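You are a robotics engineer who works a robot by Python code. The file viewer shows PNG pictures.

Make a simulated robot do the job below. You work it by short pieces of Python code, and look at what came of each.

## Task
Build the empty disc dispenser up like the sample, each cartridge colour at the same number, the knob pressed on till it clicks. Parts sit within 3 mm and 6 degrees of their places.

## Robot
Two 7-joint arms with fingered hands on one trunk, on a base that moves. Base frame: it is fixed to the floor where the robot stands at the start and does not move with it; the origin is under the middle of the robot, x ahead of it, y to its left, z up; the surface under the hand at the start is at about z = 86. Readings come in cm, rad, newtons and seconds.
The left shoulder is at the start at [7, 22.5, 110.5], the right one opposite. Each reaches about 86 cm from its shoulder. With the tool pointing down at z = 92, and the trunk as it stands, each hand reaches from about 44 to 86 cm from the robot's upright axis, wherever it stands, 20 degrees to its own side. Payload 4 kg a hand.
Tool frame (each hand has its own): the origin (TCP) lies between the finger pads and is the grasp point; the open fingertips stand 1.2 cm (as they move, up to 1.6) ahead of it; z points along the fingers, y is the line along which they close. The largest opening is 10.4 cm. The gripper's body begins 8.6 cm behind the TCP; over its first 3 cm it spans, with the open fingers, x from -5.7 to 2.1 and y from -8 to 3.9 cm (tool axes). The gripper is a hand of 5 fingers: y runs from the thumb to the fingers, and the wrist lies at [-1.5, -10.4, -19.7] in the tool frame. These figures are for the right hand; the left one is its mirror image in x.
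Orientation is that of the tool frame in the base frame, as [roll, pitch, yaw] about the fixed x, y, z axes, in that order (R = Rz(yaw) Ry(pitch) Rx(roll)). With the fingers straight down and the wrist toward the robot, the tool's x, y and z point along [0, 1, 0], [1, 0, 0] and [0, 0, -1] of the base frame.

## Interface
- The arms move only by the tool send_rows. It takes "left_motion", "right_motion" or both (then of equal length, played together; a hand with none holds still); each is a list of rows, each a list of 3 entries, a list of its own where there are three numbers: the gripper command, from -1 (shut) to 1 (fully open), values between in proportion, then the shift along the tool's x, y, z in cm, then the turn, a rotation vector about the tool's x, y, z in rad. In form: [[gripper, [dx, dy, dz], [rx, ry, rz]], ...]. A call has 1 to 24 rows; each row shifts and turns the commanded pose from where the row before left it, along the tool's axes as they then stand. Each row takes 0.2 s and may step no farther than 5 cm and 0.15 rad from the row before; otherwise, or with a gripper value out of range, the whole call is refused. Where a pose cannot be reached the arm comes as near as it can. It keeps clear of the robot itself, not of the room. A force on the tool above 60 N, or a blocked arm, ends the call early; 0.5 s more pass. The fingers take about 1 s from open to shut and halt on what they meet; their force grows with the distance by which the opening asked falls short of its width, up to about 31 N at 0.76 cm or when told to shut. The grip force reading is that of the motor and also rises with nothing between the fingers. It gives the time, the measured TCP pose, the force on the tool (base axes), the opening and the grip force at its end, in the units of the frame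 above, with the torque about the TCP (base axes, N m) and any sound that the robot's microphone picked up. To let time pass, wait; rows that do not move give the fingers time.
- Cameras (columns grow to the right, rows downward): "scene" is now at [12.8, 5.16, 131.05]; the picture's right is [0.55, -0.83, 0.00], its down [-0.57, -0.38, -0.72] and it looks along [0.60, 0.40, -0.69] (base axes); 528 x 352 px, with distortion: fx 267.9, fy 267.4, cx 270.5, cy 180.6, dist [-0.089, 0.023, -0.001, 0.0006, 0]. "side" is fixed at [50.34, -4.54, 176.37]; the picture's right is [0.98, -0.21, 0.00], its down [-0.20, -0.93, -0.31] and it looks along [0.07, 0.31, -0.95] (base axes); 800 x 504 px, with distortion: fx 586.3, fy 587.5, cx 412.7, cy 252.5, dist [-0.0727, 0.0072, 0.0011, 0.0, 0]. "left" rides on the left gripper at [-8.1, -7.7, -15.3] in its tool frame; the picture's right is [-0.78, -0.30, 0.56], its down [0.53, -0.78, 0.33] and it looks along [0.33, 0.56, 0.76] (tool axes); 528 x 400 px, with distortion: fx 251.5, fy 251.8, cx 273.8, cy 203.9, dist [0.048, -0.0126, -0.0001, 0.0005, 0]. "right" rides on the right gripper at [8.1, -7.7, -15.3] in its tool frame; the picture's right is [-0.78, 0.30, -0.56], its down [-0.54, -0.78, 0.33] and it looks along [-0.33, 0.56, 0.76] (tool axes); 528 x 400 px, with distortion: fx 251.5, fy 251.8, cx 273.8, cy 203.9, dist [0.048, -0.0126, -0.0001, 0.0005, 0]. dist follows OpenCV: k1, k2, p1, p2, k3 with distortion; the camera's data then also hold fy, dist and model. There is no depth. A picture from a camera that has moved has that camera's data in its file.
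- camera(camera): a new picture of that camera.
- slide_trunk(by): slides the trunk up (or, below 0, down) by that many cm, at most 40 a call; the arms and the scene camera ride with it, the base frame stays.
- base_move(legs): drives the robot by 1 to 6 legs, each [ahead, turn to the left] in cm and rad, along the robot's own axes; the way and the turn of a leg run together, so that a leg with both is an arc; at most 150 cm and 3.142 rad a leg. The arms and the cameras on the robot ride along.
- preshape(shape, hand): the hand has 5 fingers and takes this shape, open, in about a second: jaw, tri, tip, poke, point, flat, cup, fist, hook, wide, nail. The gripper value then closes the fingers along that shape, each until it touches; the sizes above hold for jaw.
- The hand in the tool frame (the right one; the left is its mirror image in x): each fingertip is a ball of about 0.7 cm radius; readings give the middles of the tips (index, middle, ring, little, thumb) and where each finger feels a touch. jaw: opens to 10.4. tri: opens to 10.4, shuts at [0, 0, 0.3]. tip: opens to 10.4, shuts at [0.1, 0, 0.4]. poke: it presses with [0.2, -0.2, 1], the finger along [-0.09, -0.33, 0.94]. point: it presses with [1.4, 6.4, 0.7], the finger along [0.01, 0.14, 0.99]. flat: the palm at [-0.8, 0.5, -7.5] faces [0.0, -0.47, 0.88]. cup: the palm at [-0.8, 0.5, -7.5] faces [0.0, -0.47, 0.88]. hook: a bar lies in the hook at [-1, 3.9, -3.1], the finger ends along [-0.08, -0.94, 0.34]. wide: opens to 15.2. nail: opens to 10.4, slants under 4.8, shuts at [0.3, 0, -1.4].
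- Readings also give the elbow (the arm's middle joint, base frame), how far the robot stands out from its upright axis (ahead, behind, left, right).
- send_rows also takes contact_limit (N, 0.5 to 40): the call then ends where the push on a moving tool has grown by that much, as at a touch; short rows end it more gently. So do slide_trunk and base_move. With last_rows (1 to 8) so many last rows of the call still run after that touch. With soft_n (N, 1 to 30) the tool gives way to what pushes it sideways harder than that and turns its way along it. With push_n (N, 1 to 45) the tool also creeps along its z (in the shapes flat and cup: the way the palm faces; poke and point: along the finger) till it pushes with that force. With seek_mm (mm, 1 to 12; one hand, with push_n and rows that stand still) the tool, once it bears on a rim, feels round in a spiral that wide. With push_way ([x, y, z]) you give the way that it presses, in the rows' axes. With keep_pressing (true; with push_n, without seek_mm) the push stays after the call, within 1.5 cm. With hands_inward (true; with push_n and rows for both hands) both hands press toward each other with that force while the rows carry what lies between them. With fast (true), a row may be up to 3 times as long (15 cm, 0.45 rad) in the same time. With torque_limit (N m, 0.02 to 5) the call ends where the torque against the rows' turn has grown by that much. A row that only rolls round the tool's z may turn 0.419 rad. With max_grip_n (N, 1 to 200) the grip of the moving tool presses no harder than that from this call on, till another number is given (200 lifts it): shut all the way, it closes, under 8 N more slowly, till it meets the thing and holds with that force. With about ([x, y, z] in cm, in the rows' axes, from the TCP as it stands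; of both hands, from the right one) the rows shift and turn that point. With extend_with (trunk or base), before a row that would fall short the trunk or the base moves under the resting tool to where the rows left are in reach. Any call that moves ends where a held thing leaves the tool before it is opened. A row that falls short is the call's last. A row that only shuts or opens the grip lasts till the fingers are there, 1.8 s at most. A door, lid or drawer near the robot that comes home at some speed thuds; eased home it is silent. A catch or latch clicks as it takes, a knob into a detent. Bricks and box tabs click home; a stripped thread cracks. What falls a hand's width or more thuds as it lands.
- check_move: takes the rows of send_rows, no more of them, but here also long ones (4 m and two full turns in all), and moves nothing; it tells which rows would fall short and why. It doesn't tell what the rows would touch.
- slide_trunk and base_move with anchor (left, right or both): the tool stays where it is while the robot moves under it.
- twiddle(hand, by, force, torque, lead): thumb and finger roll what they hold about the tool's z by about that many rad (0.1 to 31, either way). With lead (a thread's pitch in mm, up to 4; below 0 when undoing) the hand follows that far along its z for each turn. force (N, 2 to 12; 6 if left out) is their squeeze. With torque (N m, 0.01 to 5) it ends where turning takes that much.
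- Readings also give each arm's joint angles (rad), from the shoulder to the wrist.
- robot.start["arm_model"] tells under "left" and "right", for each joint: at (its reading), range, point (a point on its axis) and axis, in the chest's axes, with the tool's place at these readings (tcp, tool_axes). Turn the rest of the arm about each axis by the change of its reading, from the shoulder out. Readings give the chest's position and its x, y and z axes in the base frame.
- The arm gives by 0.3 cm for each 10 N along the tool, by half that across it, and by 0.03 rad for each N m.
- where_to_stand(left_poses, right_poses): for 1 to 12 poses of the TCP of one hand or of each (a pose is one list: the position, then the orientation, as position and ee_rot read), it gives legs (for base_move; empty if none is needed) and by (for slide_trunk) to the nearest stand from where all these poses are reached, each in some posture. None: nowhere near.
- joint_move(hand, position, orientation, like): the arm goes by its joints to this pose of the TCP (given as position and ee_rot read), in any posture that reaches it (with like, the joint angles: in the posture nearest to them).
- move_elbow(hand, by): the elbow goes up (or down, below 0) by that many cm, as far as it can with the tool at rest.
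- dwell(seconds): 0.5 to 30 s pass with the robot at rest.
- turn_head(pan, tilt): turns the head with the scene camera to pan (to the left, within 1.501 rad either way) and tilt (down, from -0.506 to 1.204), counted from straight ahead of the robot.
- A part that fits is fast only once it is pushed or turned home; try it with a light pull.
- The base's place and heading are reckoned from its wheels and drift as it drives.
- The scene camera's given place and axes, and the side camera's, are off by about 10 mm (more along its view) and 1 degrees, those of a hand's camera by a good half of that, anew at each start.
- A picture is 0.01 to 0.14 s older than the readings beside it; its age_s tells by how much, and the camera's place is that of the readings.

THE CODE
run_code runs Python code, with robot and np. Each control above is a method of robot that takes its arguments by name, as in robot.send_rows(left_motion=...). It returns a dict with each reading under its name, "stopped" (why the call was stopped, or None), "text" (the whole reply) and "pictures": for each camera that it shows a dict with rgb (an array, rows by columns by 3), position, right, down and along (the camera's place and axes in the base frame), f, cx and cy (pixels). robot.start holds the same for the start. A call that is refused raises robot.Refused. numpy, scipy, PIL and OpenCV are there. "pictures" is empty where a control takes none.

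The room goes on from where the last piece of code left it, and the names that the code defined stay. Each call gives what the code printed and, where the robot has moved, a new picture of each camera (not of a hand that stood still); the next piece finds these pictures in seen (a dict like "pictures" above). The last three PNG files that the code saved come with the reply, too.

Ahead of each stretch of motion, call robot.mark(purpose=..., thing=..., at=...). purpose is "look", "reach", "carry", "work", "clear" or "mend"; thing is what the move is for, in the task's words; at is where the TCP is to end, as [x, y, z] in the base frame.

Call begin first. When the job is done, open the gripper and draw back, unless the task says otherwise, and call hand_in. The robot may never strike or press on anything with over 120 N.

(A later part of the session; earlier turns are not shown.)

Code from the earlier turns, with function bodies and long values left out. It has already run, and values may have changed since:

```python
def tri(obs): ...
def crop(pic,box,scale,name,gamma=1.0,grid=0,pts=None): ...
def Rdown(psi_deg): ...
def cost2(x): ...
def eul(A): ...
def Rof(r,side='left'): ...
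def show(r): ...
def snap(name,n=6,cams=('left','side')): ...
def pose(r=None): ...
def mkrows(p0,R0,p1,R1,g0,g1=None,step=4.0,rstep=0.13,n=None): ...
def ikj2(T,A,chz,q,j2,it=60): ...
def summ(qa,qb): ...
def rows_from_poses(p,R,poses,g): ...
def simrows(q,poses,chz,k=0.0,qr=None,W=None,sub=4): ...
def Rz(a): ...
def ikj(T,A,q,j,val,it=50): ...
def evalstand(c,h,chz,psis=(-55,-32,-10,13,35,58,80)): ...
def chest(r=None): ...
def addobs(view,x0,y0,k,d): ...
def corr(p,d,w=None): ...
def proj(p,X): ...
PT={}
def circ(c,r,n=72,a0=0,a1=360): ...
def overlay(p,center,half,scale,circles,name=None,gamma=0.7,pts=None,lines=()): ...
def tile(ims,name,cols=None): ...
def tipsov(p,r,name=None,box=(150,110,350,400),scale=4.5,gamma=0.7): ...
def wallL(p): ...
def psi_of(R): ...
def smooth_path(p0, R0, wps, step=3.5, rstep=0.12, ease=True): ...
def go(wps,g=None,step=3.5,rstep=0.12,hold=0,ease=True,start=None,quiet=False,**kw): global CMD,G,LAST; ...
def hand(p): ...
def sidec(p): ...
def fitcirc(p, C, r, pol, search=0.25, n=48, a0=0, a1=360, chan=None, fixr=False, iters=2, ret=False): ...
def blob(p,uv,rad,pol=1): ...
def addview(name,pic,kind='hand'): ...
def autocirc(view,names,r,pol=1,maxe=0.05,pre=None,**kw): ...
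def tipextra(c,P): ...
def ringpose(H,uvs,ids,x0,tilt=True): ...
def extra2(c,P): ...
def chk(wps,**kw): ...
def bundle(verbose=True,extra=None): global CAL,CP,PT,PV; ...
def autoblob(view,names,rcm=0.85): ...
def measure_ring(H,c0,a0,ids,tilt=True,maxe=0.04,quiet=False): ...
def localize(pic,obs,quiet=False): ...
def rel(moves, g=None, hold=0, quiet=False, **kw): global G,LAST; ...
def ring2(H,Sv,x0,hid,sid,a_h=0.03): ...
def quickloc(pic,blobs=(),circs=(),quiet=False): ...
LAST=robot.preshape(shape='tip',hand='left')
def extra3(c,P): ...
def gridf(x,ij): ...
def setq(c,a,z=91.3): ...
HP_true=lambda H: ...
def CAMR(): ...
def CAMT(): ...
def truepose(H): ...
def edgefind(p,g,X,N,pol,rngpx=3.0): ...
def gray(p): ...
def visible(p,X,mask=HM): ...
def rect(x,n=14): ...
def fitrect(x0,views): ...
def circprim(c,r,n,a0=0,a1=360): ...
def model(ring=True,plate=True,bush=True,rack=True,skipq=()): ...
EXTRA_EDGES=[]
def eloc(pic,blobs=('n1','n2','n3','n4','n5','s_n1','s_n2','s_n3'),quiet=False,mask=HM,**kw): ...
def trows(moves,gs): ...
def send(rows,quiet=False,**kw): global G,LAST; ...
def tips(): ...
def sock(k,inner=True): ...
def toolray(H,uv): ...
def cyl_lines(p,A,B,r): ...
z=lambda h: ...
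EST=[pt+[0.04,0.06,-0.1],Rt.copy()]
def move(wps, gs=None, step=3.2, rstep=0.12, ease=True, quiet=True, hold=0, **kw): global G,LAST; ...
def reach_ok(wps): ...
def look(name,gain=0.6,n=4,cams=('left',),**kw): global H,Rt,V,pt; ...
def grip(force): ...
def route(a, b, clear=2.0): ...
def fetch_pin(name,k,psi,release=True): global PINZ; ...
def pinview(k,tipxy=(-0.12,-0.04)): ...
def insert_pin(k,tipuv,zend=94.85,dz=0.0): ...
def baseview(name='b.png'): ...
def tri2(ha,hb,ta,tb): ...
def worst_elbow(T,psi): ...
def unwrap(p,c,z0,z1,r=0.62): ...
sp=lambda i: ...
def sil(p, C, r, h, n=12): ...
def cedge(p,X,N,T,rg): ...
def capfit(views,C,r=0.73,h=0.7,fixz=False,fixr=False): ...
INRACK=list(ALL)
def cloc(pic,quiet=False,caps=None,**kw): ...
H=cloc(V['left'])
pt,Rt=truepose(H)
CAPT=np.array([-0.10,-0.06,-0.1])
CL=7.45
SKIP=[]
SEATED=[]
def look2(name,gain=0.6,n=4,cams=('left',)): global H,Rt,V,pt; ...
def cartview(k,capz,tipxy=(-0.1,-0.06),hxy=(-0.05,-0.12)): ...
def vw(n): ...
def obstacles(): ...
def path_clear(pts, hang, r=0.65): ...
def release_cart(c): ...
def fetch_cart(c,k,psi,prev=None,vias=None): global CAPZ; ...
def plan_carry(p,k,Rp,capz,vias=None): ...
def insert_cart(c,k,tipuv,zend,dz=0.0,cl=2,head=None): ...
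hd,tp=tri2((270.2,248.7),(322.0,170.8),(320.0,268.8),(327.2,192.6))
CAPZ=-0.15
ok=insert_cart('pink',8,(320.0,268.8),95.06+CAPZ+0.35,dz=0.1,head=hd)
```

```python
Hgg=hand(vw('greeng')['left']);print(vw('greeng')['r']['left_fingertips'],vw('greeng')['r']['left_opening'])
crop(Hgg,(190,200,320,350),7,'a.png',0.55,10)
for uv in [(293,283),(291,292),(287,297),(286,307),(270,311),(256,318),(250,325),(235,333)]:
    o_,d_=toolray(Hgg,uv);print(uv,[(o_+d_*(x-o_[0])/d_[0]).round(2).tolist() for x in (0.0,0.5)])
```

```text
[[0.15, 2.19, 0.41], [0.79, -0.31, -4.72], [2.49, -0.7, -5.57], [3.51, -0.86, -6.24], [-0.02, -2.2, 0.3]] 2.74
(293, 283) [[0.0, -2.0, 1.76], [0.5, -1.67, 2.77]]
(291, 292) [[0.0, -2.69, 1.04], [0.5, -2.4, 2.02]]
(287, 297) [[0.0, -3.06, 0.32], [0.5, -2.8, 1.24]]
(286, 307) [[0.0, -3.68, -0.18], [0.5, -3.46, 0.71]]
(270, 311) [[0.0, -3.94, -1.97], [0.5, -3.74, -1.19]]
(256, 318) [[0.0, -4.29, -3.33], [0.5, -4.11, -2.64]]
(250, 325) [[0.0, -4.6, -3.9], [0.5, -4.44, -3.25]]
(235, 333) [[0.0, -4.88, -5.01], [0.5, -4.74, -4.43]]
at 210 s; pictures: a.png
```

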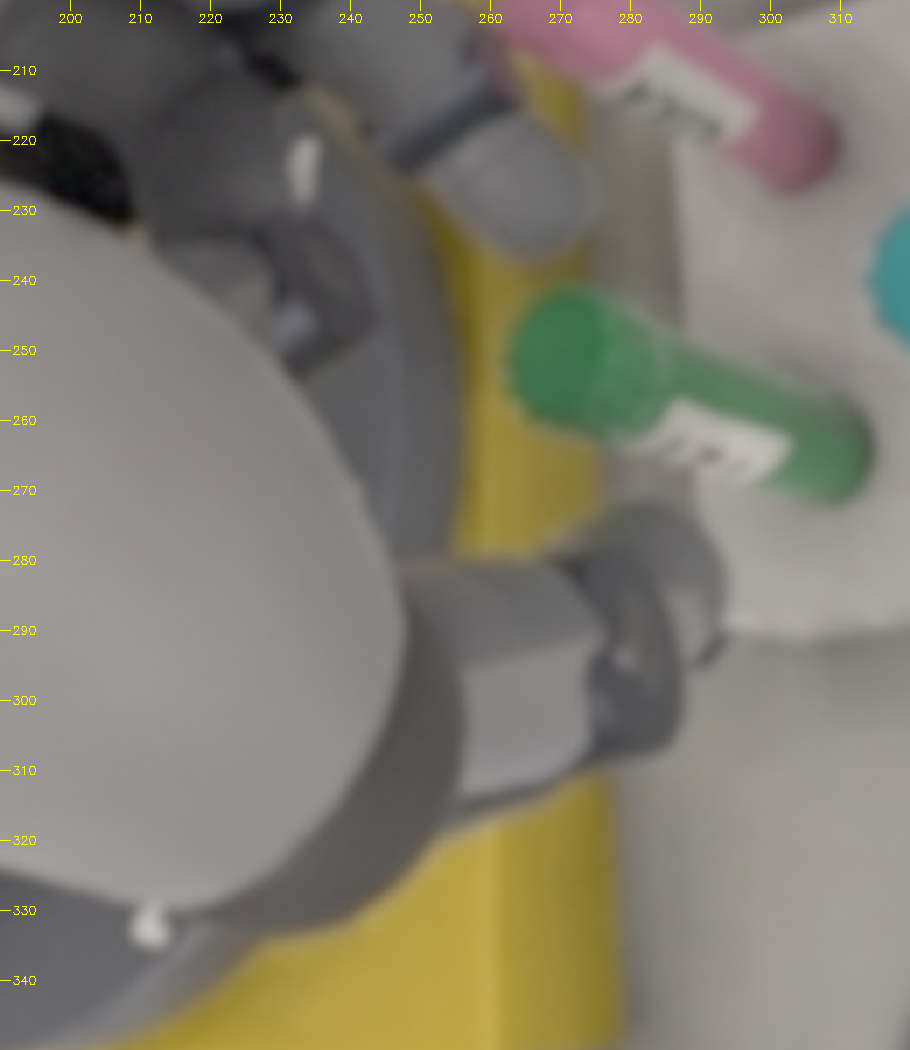

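```python
def fetch_cart(c,k,psi,prev=None,vias=None,g=-0.47,check=False):
    global CAPZ
    if prev and not release_cart(prev):return False
    Rp=Rdown(psi);Tg=PT[c]-Rp@CAPT+[0,0,0.08];p,R=EST
    robot.mark(purpose='reach',thing=f'{c} cartridge',at=Tg.tolist())
    mid=np.r_[p[:2]+(Tg[:2]-p[:2])*0.7,100.6];Rm=Rdown(psi_of(R)+(psi-psi_of(R))*0.85)
    wps=[(mid,Rm),(Tg+[0,0,3.4],Rp),(Tg+[0,0,1.7],Rp),(Tg,Rp)]
    if not reach_ok(wps):return False
    if check:
        if not move(wps[:3],[g,None,None]):return False
        look2(c+'h',0.7)
        if not move([(Tg,Rp)],step=0.9,contact_limit=2):return False
    elif not move(wps,[g,None,None,None]):return False
    look2(c+'g',0.5);e=Rt.T@(PT[c]-pt)-CAPT;print('  cap offset',e.round(2),LAST['left_wrist_force'],LAST.get('left_touch'))
    if abs(e[0])>0.18 or abs(e[1])>0.28 or abs(e[2])>0.25:
        move([(EST[0]+0.7*(Rt@e),EST[1])],hold=1);look2(c+'g2',0.5);e=Rt.T@(PT[c]-pt)-CAPT;print('  cap offset',e.round(2))
    CAPZ=0.6*e[2]+CAPT[2]
    if not grip(6):return False
    INRACK.remove(c);p,R=EST;m,pts=plan_carry(p,k,Rp,CAPZ,vias);print('  room',m,[q.round(1).tolist() for q in pts[2:]])
    if m[0]<0.75:return False
    robot.mark(purpose='carry',thing=f'{c} cartridge into socket {k}',at=[pts[-1][0],pts[-1][1],95.2])
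    wps=[(q,R if i<2 else Rp) for i,q in enumerate(pts)]
    if not reach_ok(wps) or not move(wps):return False
    look(c+'s',0.6,6,('left','side'),skipq=SKIP+[f'q{k}']);print('  touch',LAST.get('left_touch'));cartview(k,CAPZ,(-0.08,-0.16),(-0.12,0));return True
SEATED.append(8);SKIP.append('q8')
print(reach_ok([(PT['blue']+[0,0,6],Rdown(3)),(PT['blue']+[0,0,-0.1],Rdown(3))]))
ok=fetch_cart('blue',2,3,'pink',g=-0.555,check=True);print(ok)
```

```text
True
cloc d [ 0.155  0.075  0.026 -0.001  0.001  0.001] edges 54 / 64
blueh true [75.34 35.01 95.61] true-est [ 0.1  -0.04 -0.11] [-0.17 -0.07 -0.12] q [1.152, 0.96, -1.333, 0.658, 1.667, -0.681, -0.246] wall 23.4
cloc d [ 0.159  0.093  0.034 -0.001  0.001  0.   ] edges 60 / 64
blueg true [75.16 35.01 94.  ] true-est [-0.07 -0.04 -0.02] [-0.09 -0.11 -0.13] q [1.119, 0.941, -1.316, 0.627, 1.684, -0.656, -0.276] wall 24.0
  cap offset [0.03 0.08 0.06] [0.2, 0.3, 0.5] None
  grip 0.97 5.8 [[-0.21, 0.75, 0.47], None, None, None, [-0.03, -0.72, 0.33]] [-0.09, -0.07, 0.01]
  room (0.89, 'p2') [[74.7, 34.9, 101.7], [73.6, 34.7, 103.4], [47.5, 28.5, 103.4], [46.3, 28.3, 102.1], [46.3, 28.3, 99.5]]
eloc d [ 0.057 -0.056  0.081 -0.     0.001  0.   ] edges 114 / 120 blobs {'n1': 0.4, 'n2': 0.4, 'n3': 0.1}
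blues true [46.22 28.12 99.52] true-est [-0.11 -0.14  0.03] [0.11 0.19 0.07] q [1.215, 1.895, -1.735, 2.11, 0.906, -0.538, 0.771] wall 8.7
  touch [[-0.24, 0.67, 0.41], None, None, None, [-0.08, -0.65, 0.36]]
True
at 221 s; pictures: scene, left, side, b.png
```

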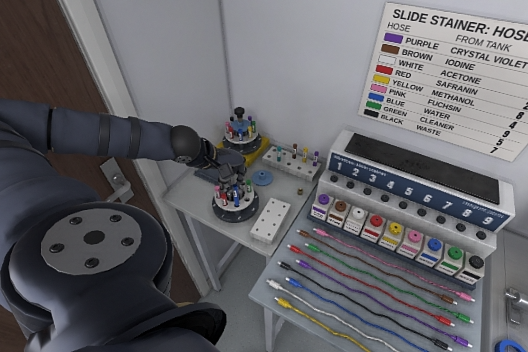

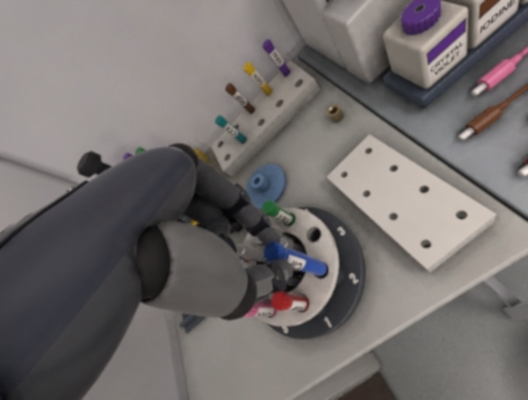

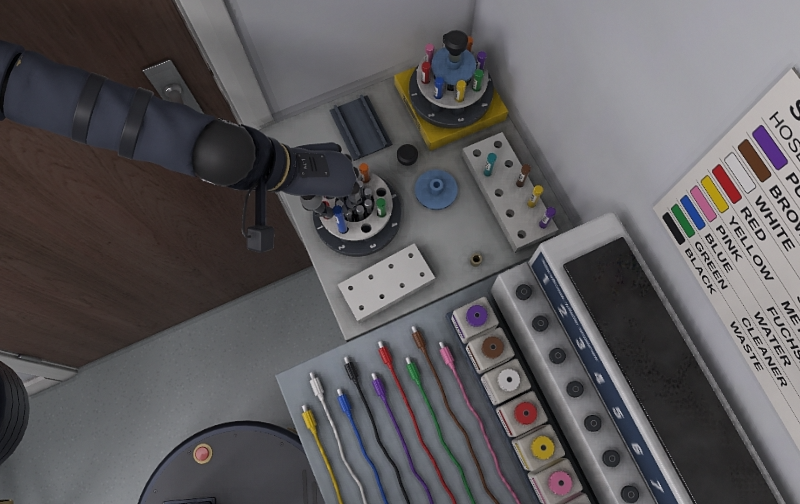

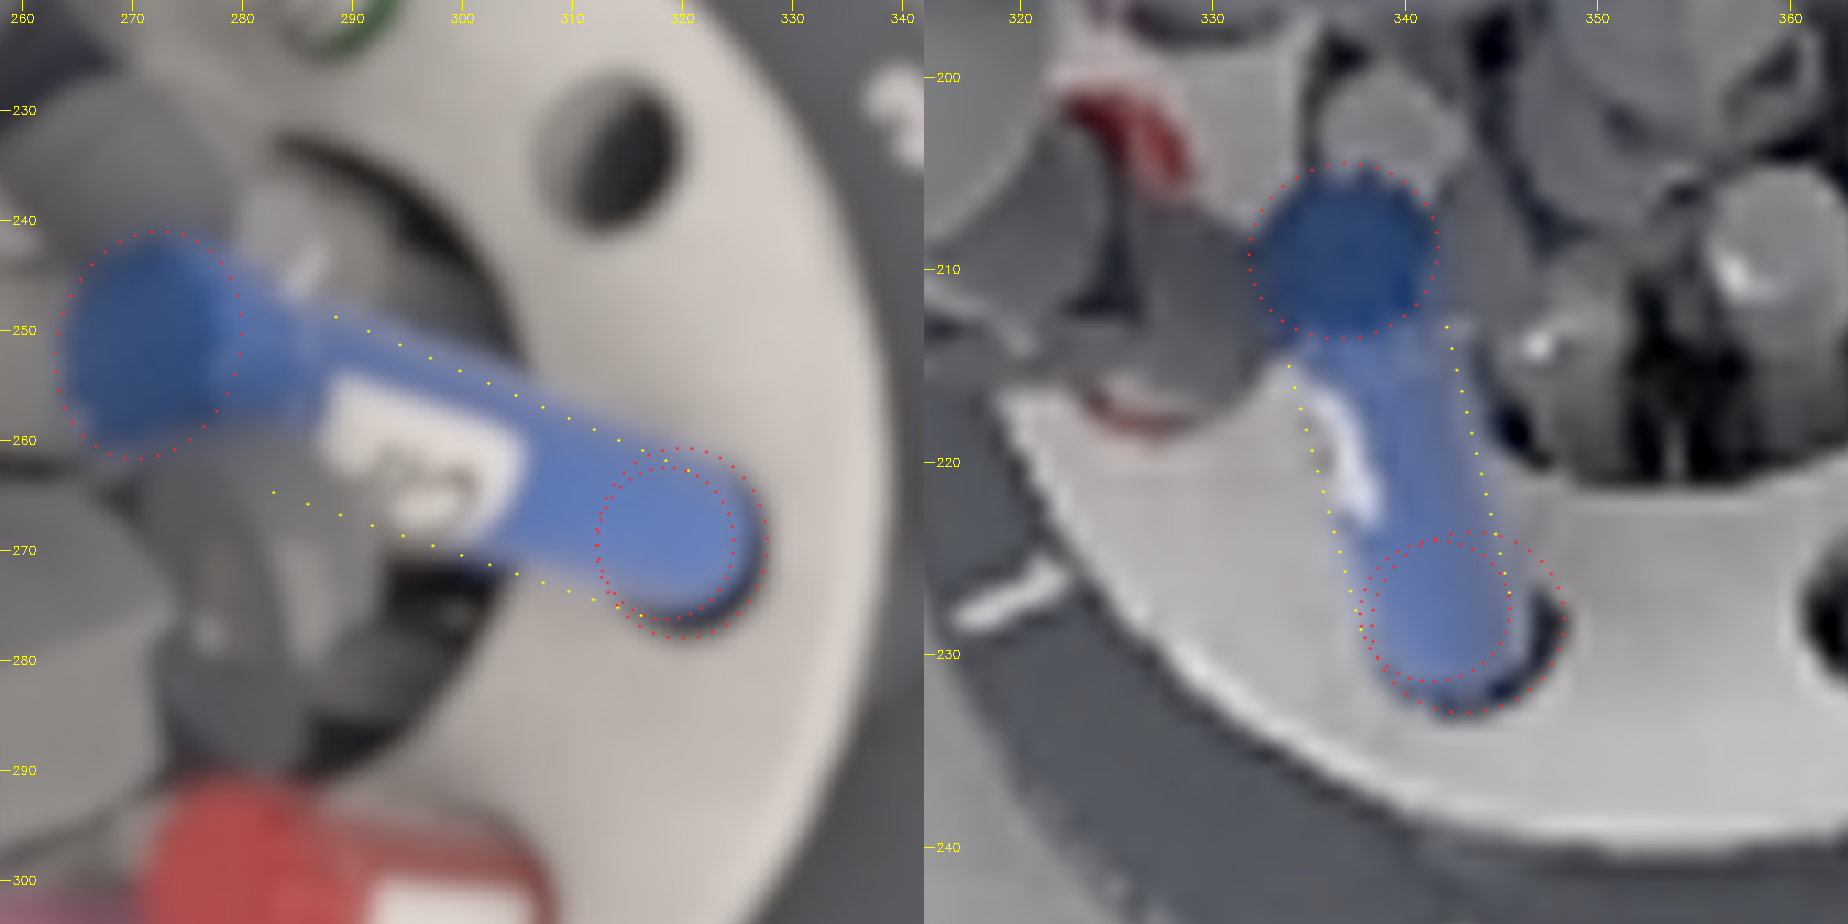

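```python
hd,tp=tri2((271.2,251.3),(336.8,209.2),(320.4,268.8),(342.0,228.8))
robot.mark(purpose='work',thing='blue cartridge into socket 2',at=[*sock(2,False)[:2],96.1])
ok=insert_cart('blue',2,(320.4,268.8),96.1,dz=0.08,head=hd);print(ok)
```

```text
head [-0.13 -0.01 -0.07] [0.02, 0.02]
tip [-0.2  -0.14  7.59] [0.01, 0.01]
tip in tool [-0.25 -0.18  7.46]
shift [0.15 0.3 ]
eloc d [ 0.043 -0.075  0.004  0.     0.     0.001] edges 110 / 115 blobs {'n1': 0.6, 'n2': 0.5, 'n3': 0.2}
in_blue true [46.2  28.35 96.22] true-est [-0.11 -0.04  0.12] [0.05 0.08 0.03] q [1.223, 1.843, -1.843, 2.058, 0.752, -0.469, 0.899] wall 8.9
  depth under ring top 2.54 F [0.4, 0.6, -0.8] socket in tool [-0.14  0.06  4.92] [[-0.25, 0.7, 0.46], None, None, None, [-0.07, -0.71, 0.32]]
True
at 223 s; pictures: scene, left, side, b.png
```

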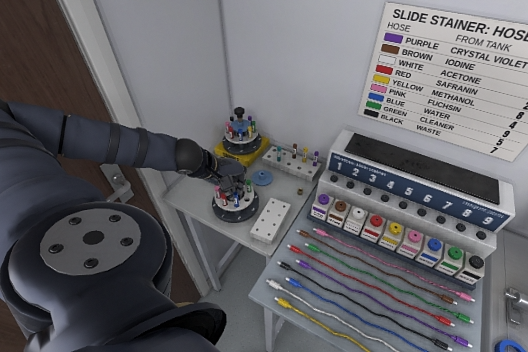

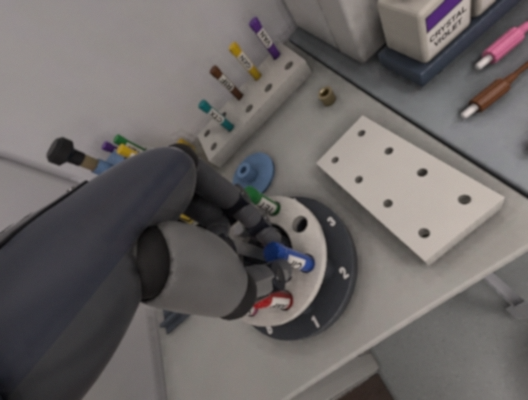

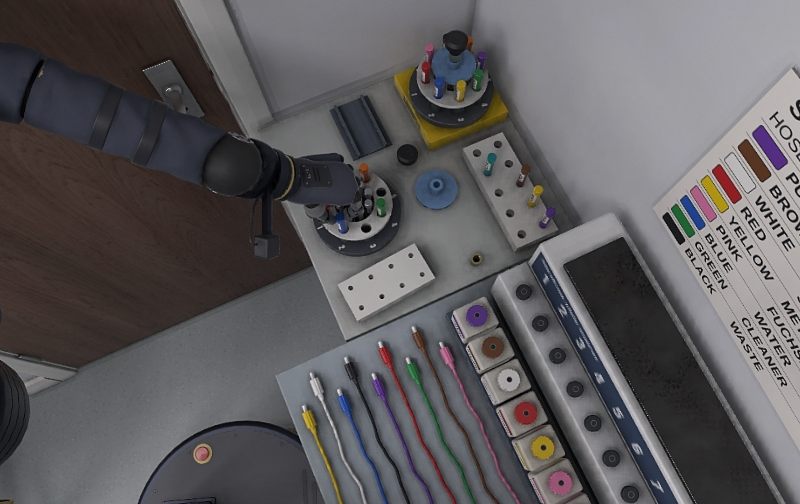

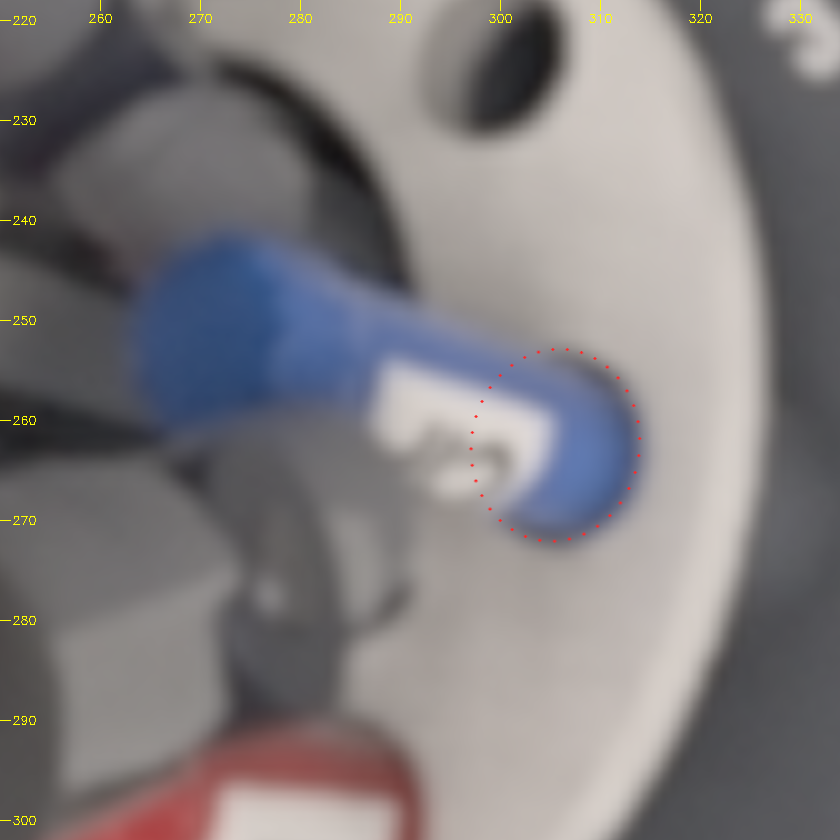

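```python
SEATED.append(2);SKIP.append('q2')
Hb=eloc(vw('blacks')['left'],quiet=True,skipq=['q4','q6','q7']);Hp=eloc(vw('pinks')['left'],quiet=True,skipq=['q4','q6','q7','q1','q8']);Ss=sidec(vw('blues')['side']);Ho=eloc(vw('blues')['left'],quiet=True,skipq=SKIP)
for c in ('green','black','red','orange'):
    obs=[]
    for p_ in (Hp,Ss,Ho):
        C_,r_,e_=fitcirc(p_,np.r_[PT[c][:2],88.5],0.68,1)
        if e_<0.1:obs.append((p_,proj(p_,C_)[0]))
    if len(obs)>1:X,e=tri(obs);print(c,X.round(2),e,round(r_,2),PT[c][:2].round(2))
ok=fetch_cart('yellow',3,12,'blue');print(ok)
```

```text
green [70.39 37.96 88.58] [0.02, 0.01, 0.02] 0.61 [70.44 37.87]
black [72.11 30.16 88.57] [0.03, 0.04, 0.02] 0.62 [72.15 30.16]
red [72.95 26.26 88.57] [0.03, 0.03, 0.02] 0.63 [73.01 26.25]
orange [73.85 22.38 88.54] [0.04, 0.04, 0.01] 0.64 [73.88 22.35]
cloc d [ 0.065 -0.011  0.136  0.001  0.001 -0.001] edges 29 / 32
yellowg true [76.91 27.34 93.91] true-est [-0.02  0.08 -0.14] [-0.05  0.18 -0.05] q [1.21, 0.925, -1.522, 0.894, 1.262, -0.646, 0.466] wall 24.6
  cap offset [-0.08  0.   -0.06] [0.3, -0.7, -0.7] None
  grip 0.7 6.1 [[-0.12, 0.56, 0.48], None, None, None, [-0.18, -0.78, 0.41]] [-0.03, -0.07, 0.03]
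  room (0.93, 'p3') [[76.4, 27.3, 99.1], [73.4, 27.3, 100.8], [62.0, 27.5, 103.4], [51.0, 27.7, 103.4], [49.8, 27.7, 102.1], [49.8, 27.7, 99.4]]
eloc d [ 0.08  -0.018 -0.135 -0.     0.001 -0.   ] edges 108 / 112 blobs {'n1': 0.4, 'n2': 0.2, 'n3': 0.0}
yellows true [49.82 27.67 99.59] true-est [0.02 0.   0.18] [ 0.06  0.19 -0.04] q [1.244, 1.782, -1.702, 2.077, 0.801, -0.702, 1.03] wall 9.2
  touch [[-0.1, 0.63, 0.55], None, None, None, [-0.12, -0.86, 0.28]]
True
at 234 s; pictures: scene, left, side, b.png
```

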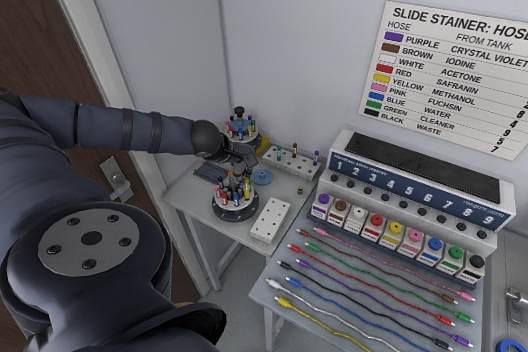

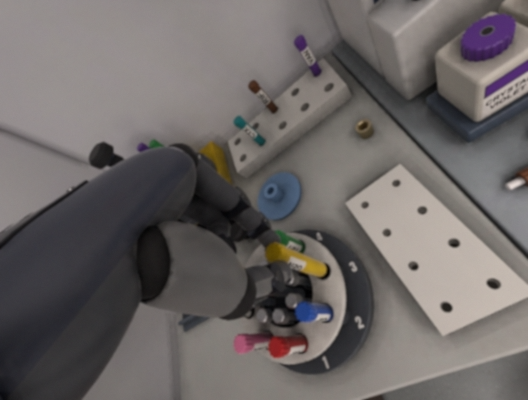

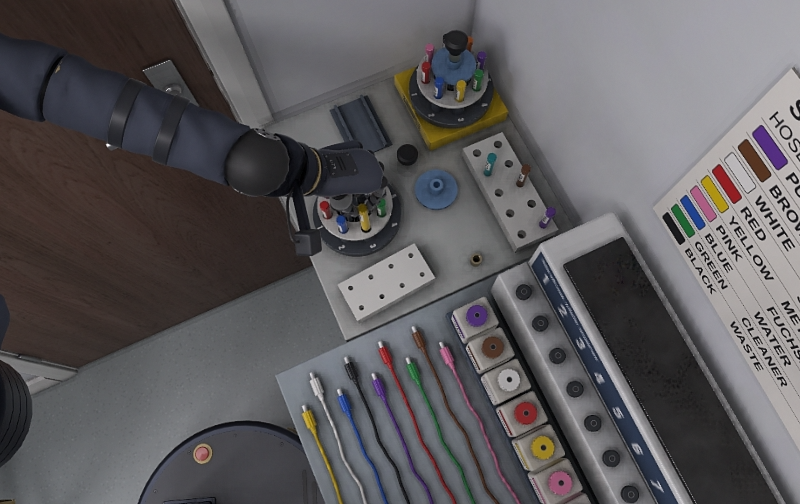

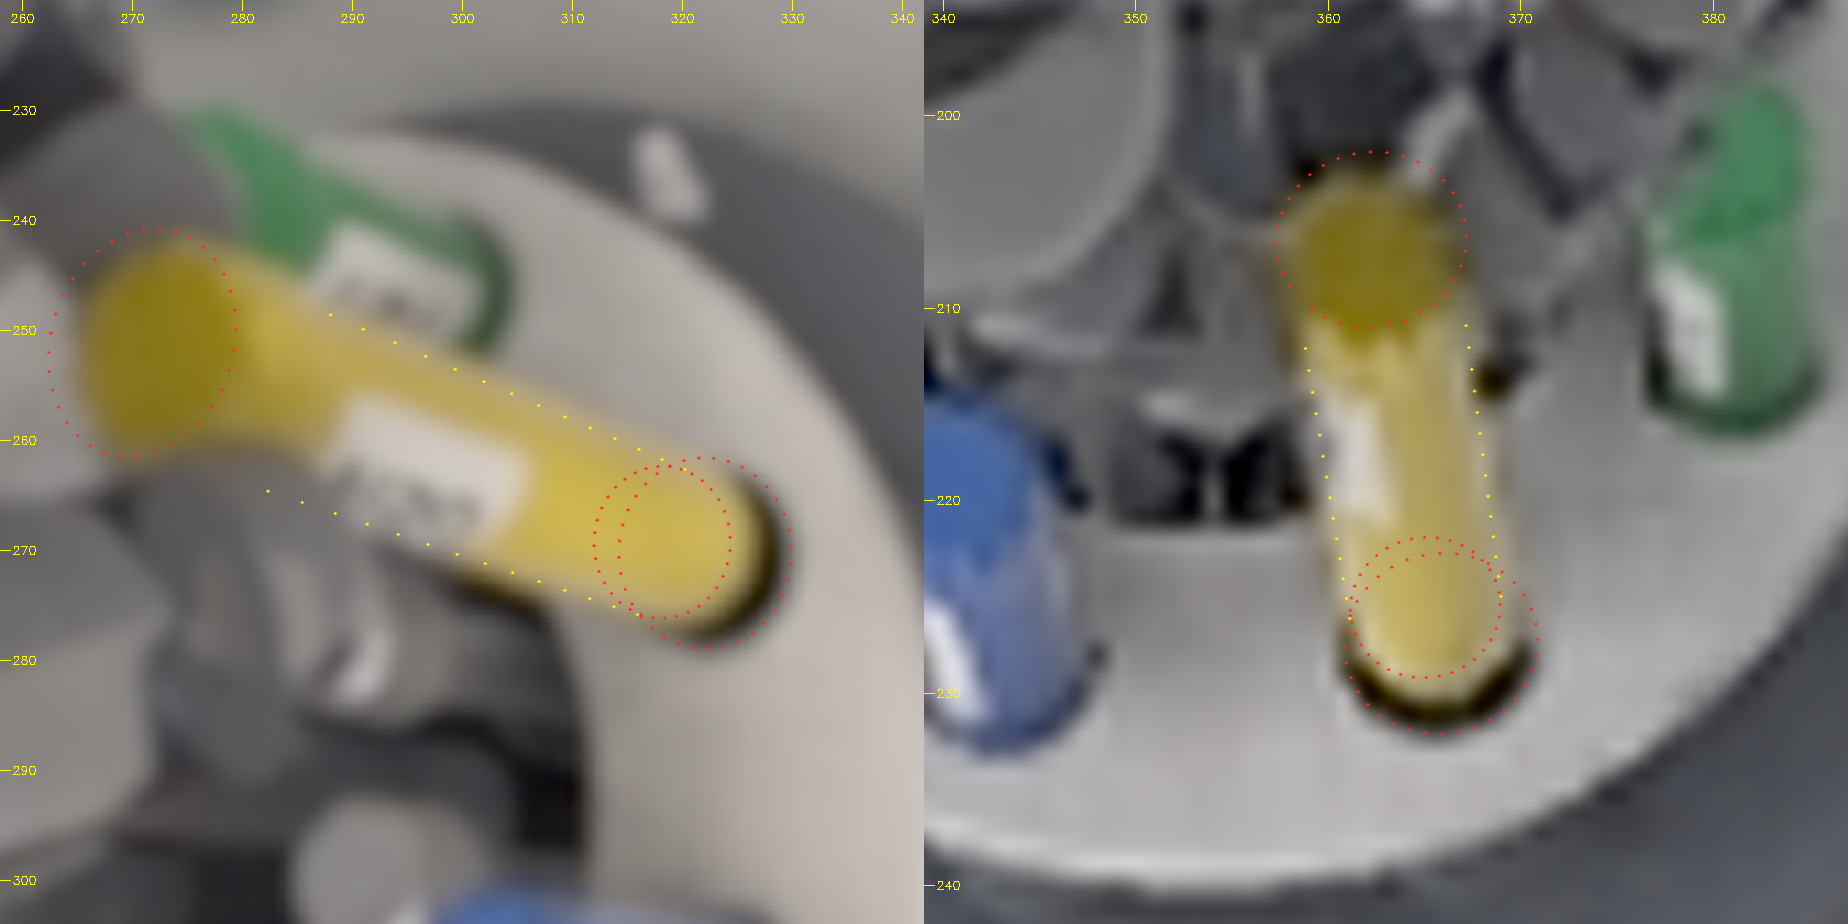

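```python
hd,tp=tri2((272.8,252.4),(362.2,207.3),(320.8,270.1),(365.4,226.7))
CAPZ=-0.05
robot.mark(purpose='work',thing='yellow cartridge into socket 3',at=[*sock(3,False)[:2],95.7])
ok=insert_cart('yellow',3,(320.8,270.1),95.7,dz=0.15,head=hd);print(ok)
```

```text
head [-0.11 -0.04  0.13] [0.02, 0.02]
tip [-0.04 -0.13  7.98] [0.01, 0.01]
tip in tool [-0.2  -0.27  7.55]
shift [0.14 0.21]
eloc d [ 0.113 -0.077 -0.     0.001  0.001 -0.001] edges 91 / 95 blobs {'n1': 0.3, 'n2': 0.1, 'n3': 0.0}
in_yellow true [49.85 27.69 95.65] true-est [ 0.05 -0.09 -0.05] [0.14 0.11 0.01] q [1.206, 1.719, -1.789, 2.021, 0.641, -0.627, 1.18] wall 9.6
  depth under ring top 3.2 F [-0.3, -1.1, -0.5] socket in tool [-0.06 -0.14  4.35] [[-0.09, 0.55, 0.59], None, None, None, [-0.06, -0.79, 0.33]]
True
at 236 s; pictures: scene, left, side, b.png
```

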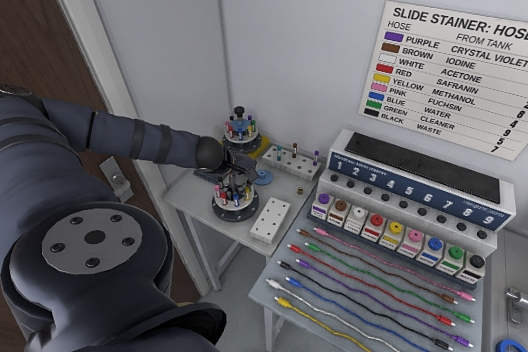

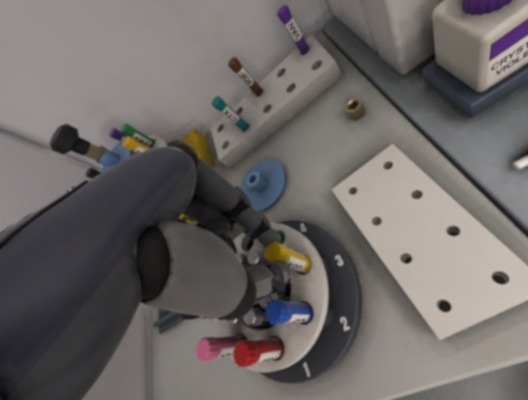

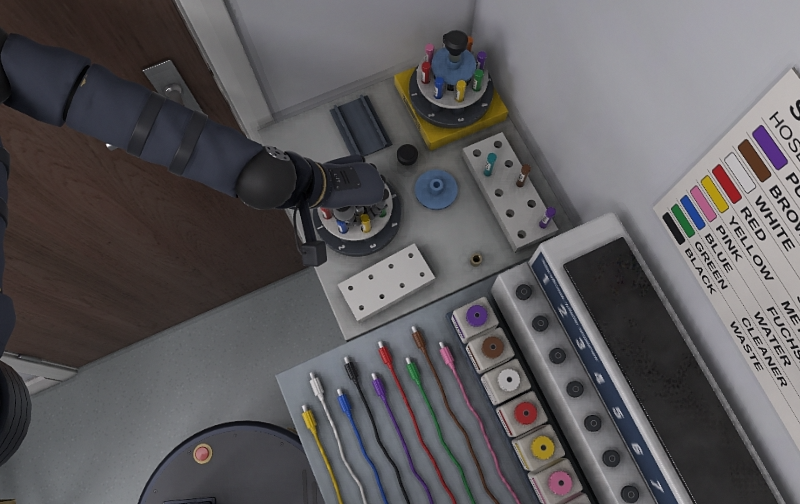

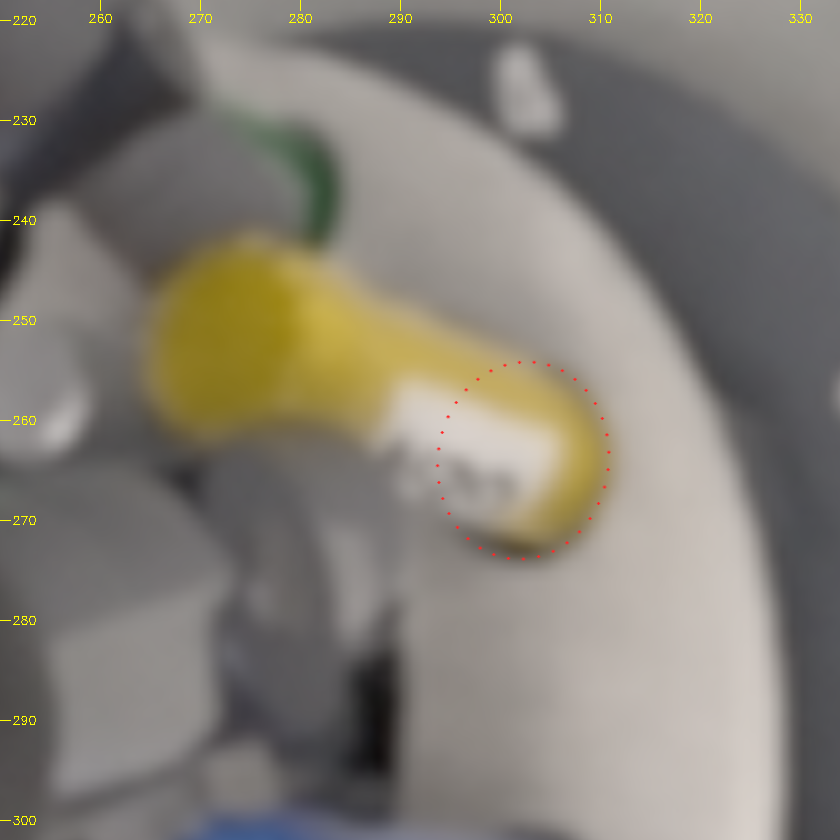

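```python
SEATED.append(3);SKIP.append('q3')
for c in ('green','black','red','orange','yellow','blue','pink'):
    EXTRA_EDGES.append((circprim(np.r_[PT[c][:2]+[-0.04,0.02],88.57],0.63,12),1))
ok=fetch_cart('purple',5,36,'yellow');print(ok)
```

```text
cloc d [0. 0. 0. 0. 0. 0.] edges 0 / 0
purpleg true [77.95 23.62 94.07] true-est [0.21 0.21 0.04] [-0.01 -0.15  0.18] q [1.258, 0.812, -1.587, 0.946, 0.904, -0.906, 1.197] wall 28.0
  cap offset [-0.04 -0.29  0.12] [1.2, 0.4, 0.0] None
cloc d [0. 0. 0. 0. 0. 0.] edges 0 / 0
purpleg2 true [77.64 23.14 93.97] true-est [-0.06 -0.23 -0.  ] [-0.07 -0.06 -0.03] q [1.255, 0.815, -1.587, 0.96, 0.895, -0.911, 1.211] wall 27.8
  cap offset [0.16 0.24 0.01]
  grip 0.7 5.8 [[-0.15, 0.77, 0.44], None, None, None, [-0.02, -0.62, 0.24]] [0.17, -0.1, 0.29]
  room (1.02, 'p5') [[77.2, 23.4, 99.1], [74.4, 24.6, 100.8], [54.6, 32.6, 100.7], [53.2, 33.2, 99.5]]
eloc d [-0.059  0.034  0.009 -0.001 -0.    -0.001] edges 130 / 145 blobs {'n3': 0.3, 'n4': 0.2, 's_n2': 0.1, 's_n3': 0.1}
purples true [53.34 33.26 99.42] true-est [ 0.1   0.07 -0.04] [-0.03 -0.15  0.16] q [1.199, 1.663, -1.621, 1.911, 0.754, -0.915, 1.386] wall 9.9
  touch [[-0.07, 0.85, 0.38], None, None, None, [-0.08, -0.63, 0.26]]
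True
at 247 s; pictures: scene, left, side, b.png
```

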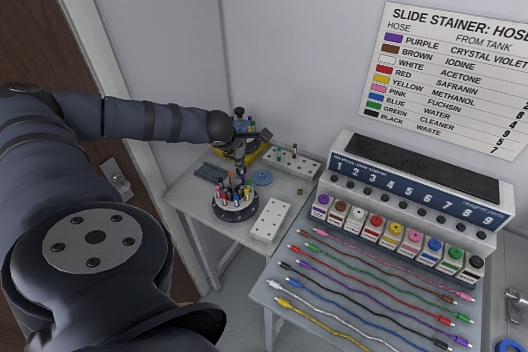

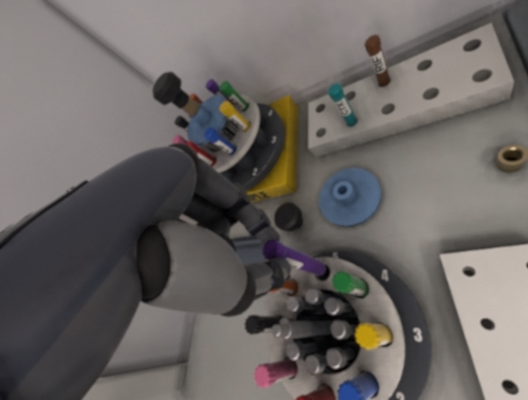

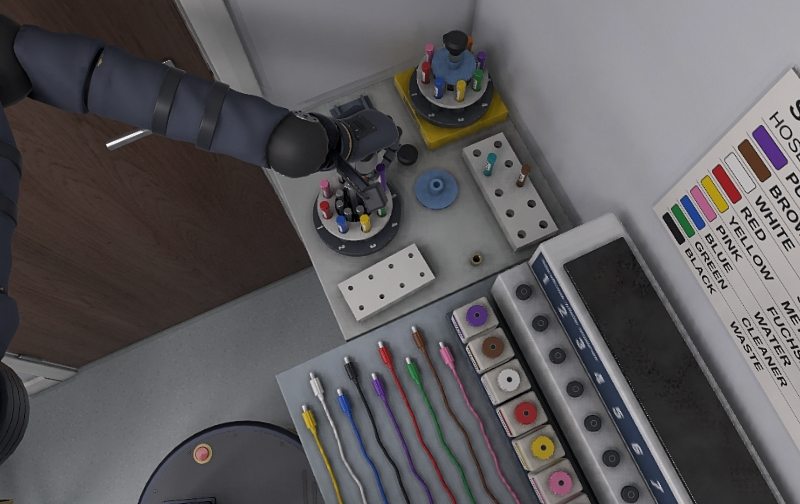

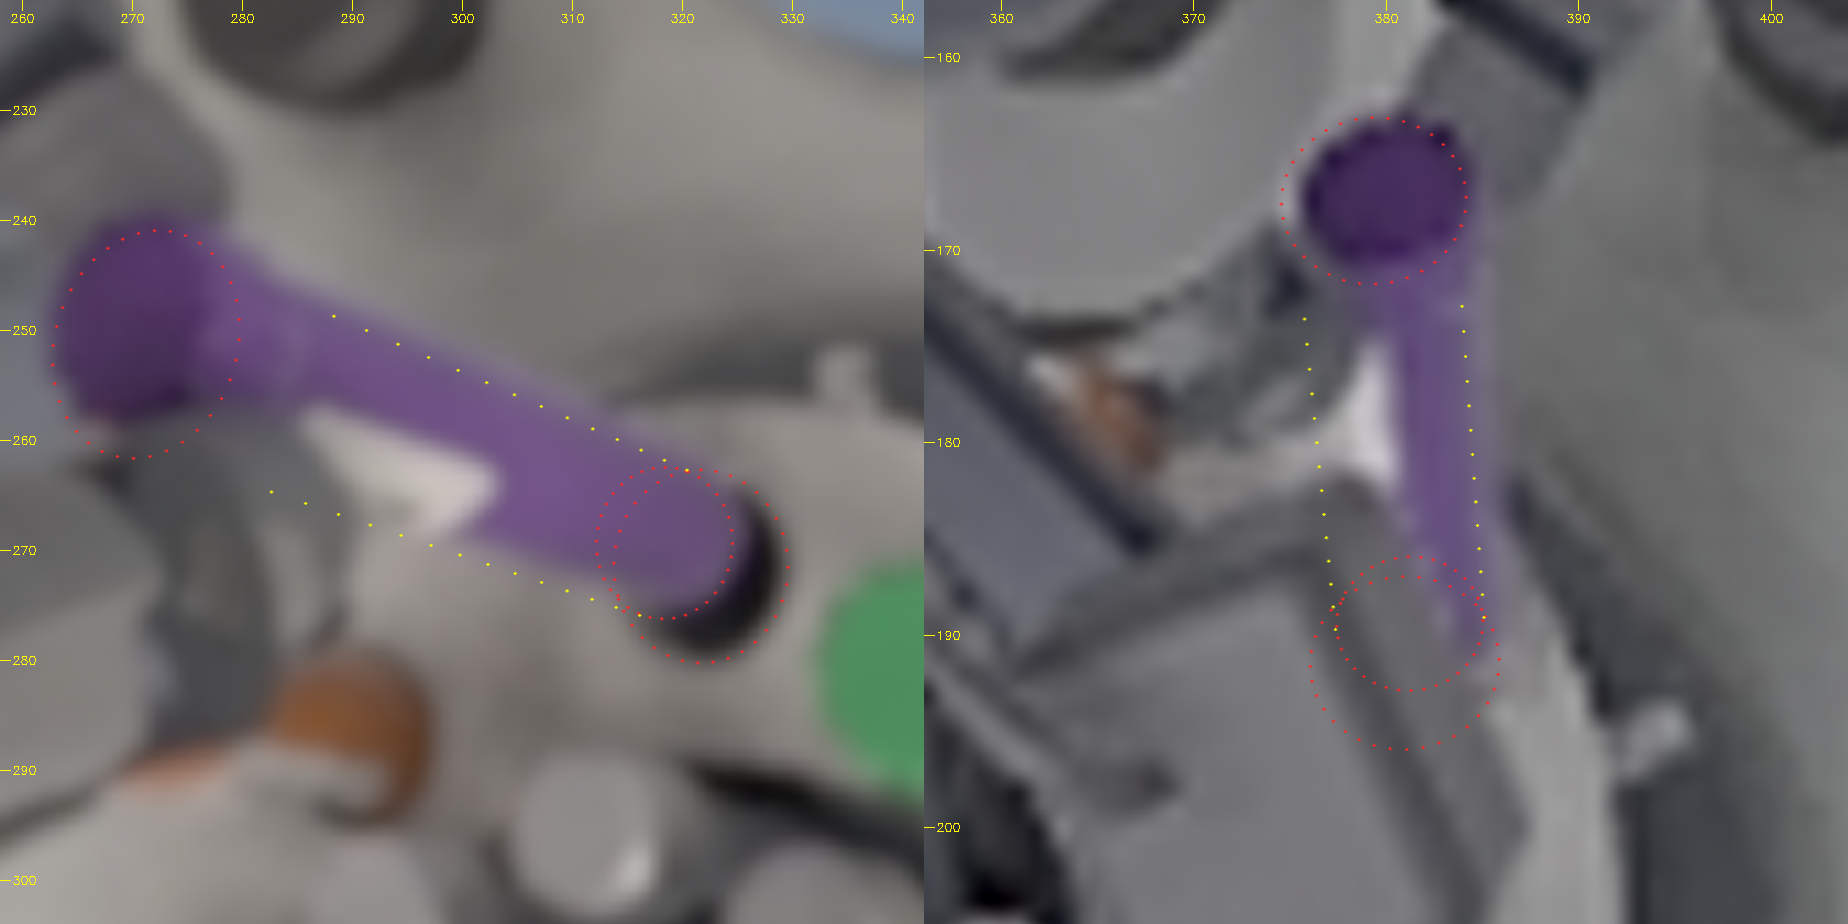

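```python
tile([crop(vw('purpleg')['left'],(0,0,528,400),1.5,None,0.6),crop(vw('yellowg')['left'],(0,0,528,400),1.5,None,0.6)],'a.png')
for n in ('purpleg','purpleg2'):
    r=vw(n)['r'];print(r['left_wrist_force'],r['left_wrist_torque'],r['stopped'],r['stops so far'],vw(n)['left']['position'],r.get('sound'))
print(LAST['text'][-600:])
hd,tp=tri2((270.2,249.2),(380.0,167.2),(319.8,267.7),(382.4,189.4))
```

```text
[1.2, 0.4, 0.0] [-0.01, -0.03, -0.01] None 1 [ 76.64  12.59 109.29] None
[0.0, -0.2, -0.7] [-0.02, 0.0, 0.02] None 1 [ 76.31  12.13 109.2 ] None
shape: jaw
right_fingertips: [[0.63, 5.86, 0.32], [-1.17, 5.86, 0.37], [-2.82, 5.86, -0.01], [-4.22, 5.68, -1.9], [0.01, -5.9, 0.2]]
right_joint angles: [2.176, 0.283, -1.206, 1.908, 1.655, -1.916, 1.634]
right_elbow: [34.15, -50.99, 150.21]
left joints allow a turn about the tool's z of: [0.524, -2.269]
trunk travel left (down, up): [-80.6, 13.4]
robot x, y, heading: [4.74, -17.53, -0.115]
stands out: [46.8, 27.0, 62.0, 36.4]
chest position: [4.65, -17.22, 131.31]
chest axes: [[0.9935, -0.1141, 0.0], [0.1141, 0.9935, -0.0002], [0.0, 0.0002, 1.0]]
head pan, tilt: [0.852, 0.798]
stops so far: 1
head [-0.32 -0.05 -0.49] [0.0, 0.0]
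tip [0.56 0.66 9.67] [0.02, 0.02]
at 247 s; pictures: a.png
```

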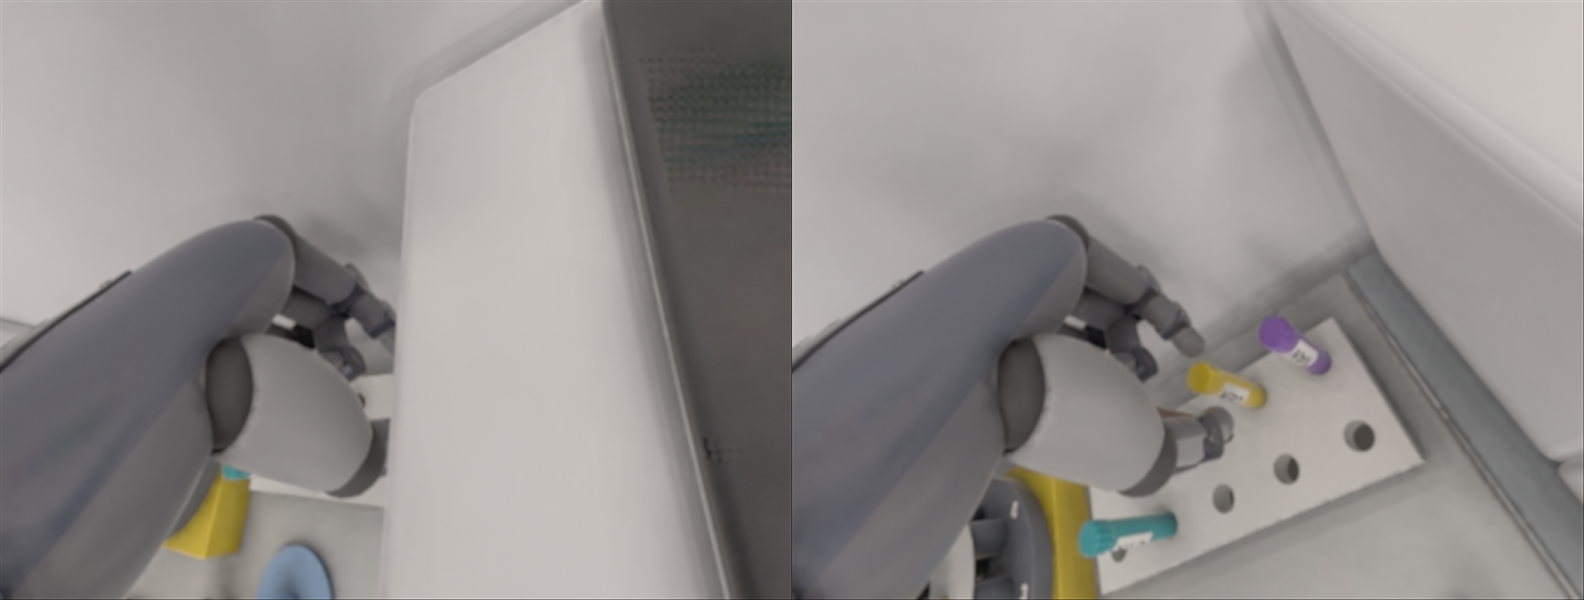

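```python
CAPZ=-0.1
robot.mark(purpose='work',thing='purple cartridge into socket 5',at=[*sock(5,False)[:2],96.5])
ok=insert_cart('purple',5,(319.8,267.7),96.5,dz=0.12,head=(-0.12,0.12));print(ok)
```

```text
tip in tool [-0.23 -0.06  7.47]
shift [-0.19  0.11]
eloc d [ 0.02   0.095 -0.046 -0.001  0.001 -0.   ] edges 125 / 140 blobs {'n3': 0.2, 'n4': 0.1, 's_n2': 0.1, 's_n3': 0.1}
in_purple true [53.04 33.23 96.48] true-est [-0.02  0.02 -0.02] [-0.14 -0.09  0.09] q [1.166, 1.635, -1.669, 1.887, 0.684, -0.866, 1.463] wall 10.2
  depth under ring top 2.29 F [0.7, -0.1, -0.2] socket in tool [-0.17  0.06  5.18] [[-0.03, 0.79, 0.35], None, None, None, [-0.08, -0.64, 0.27]]
True
at 249 s; pictures: scene, left, side, b.png
```

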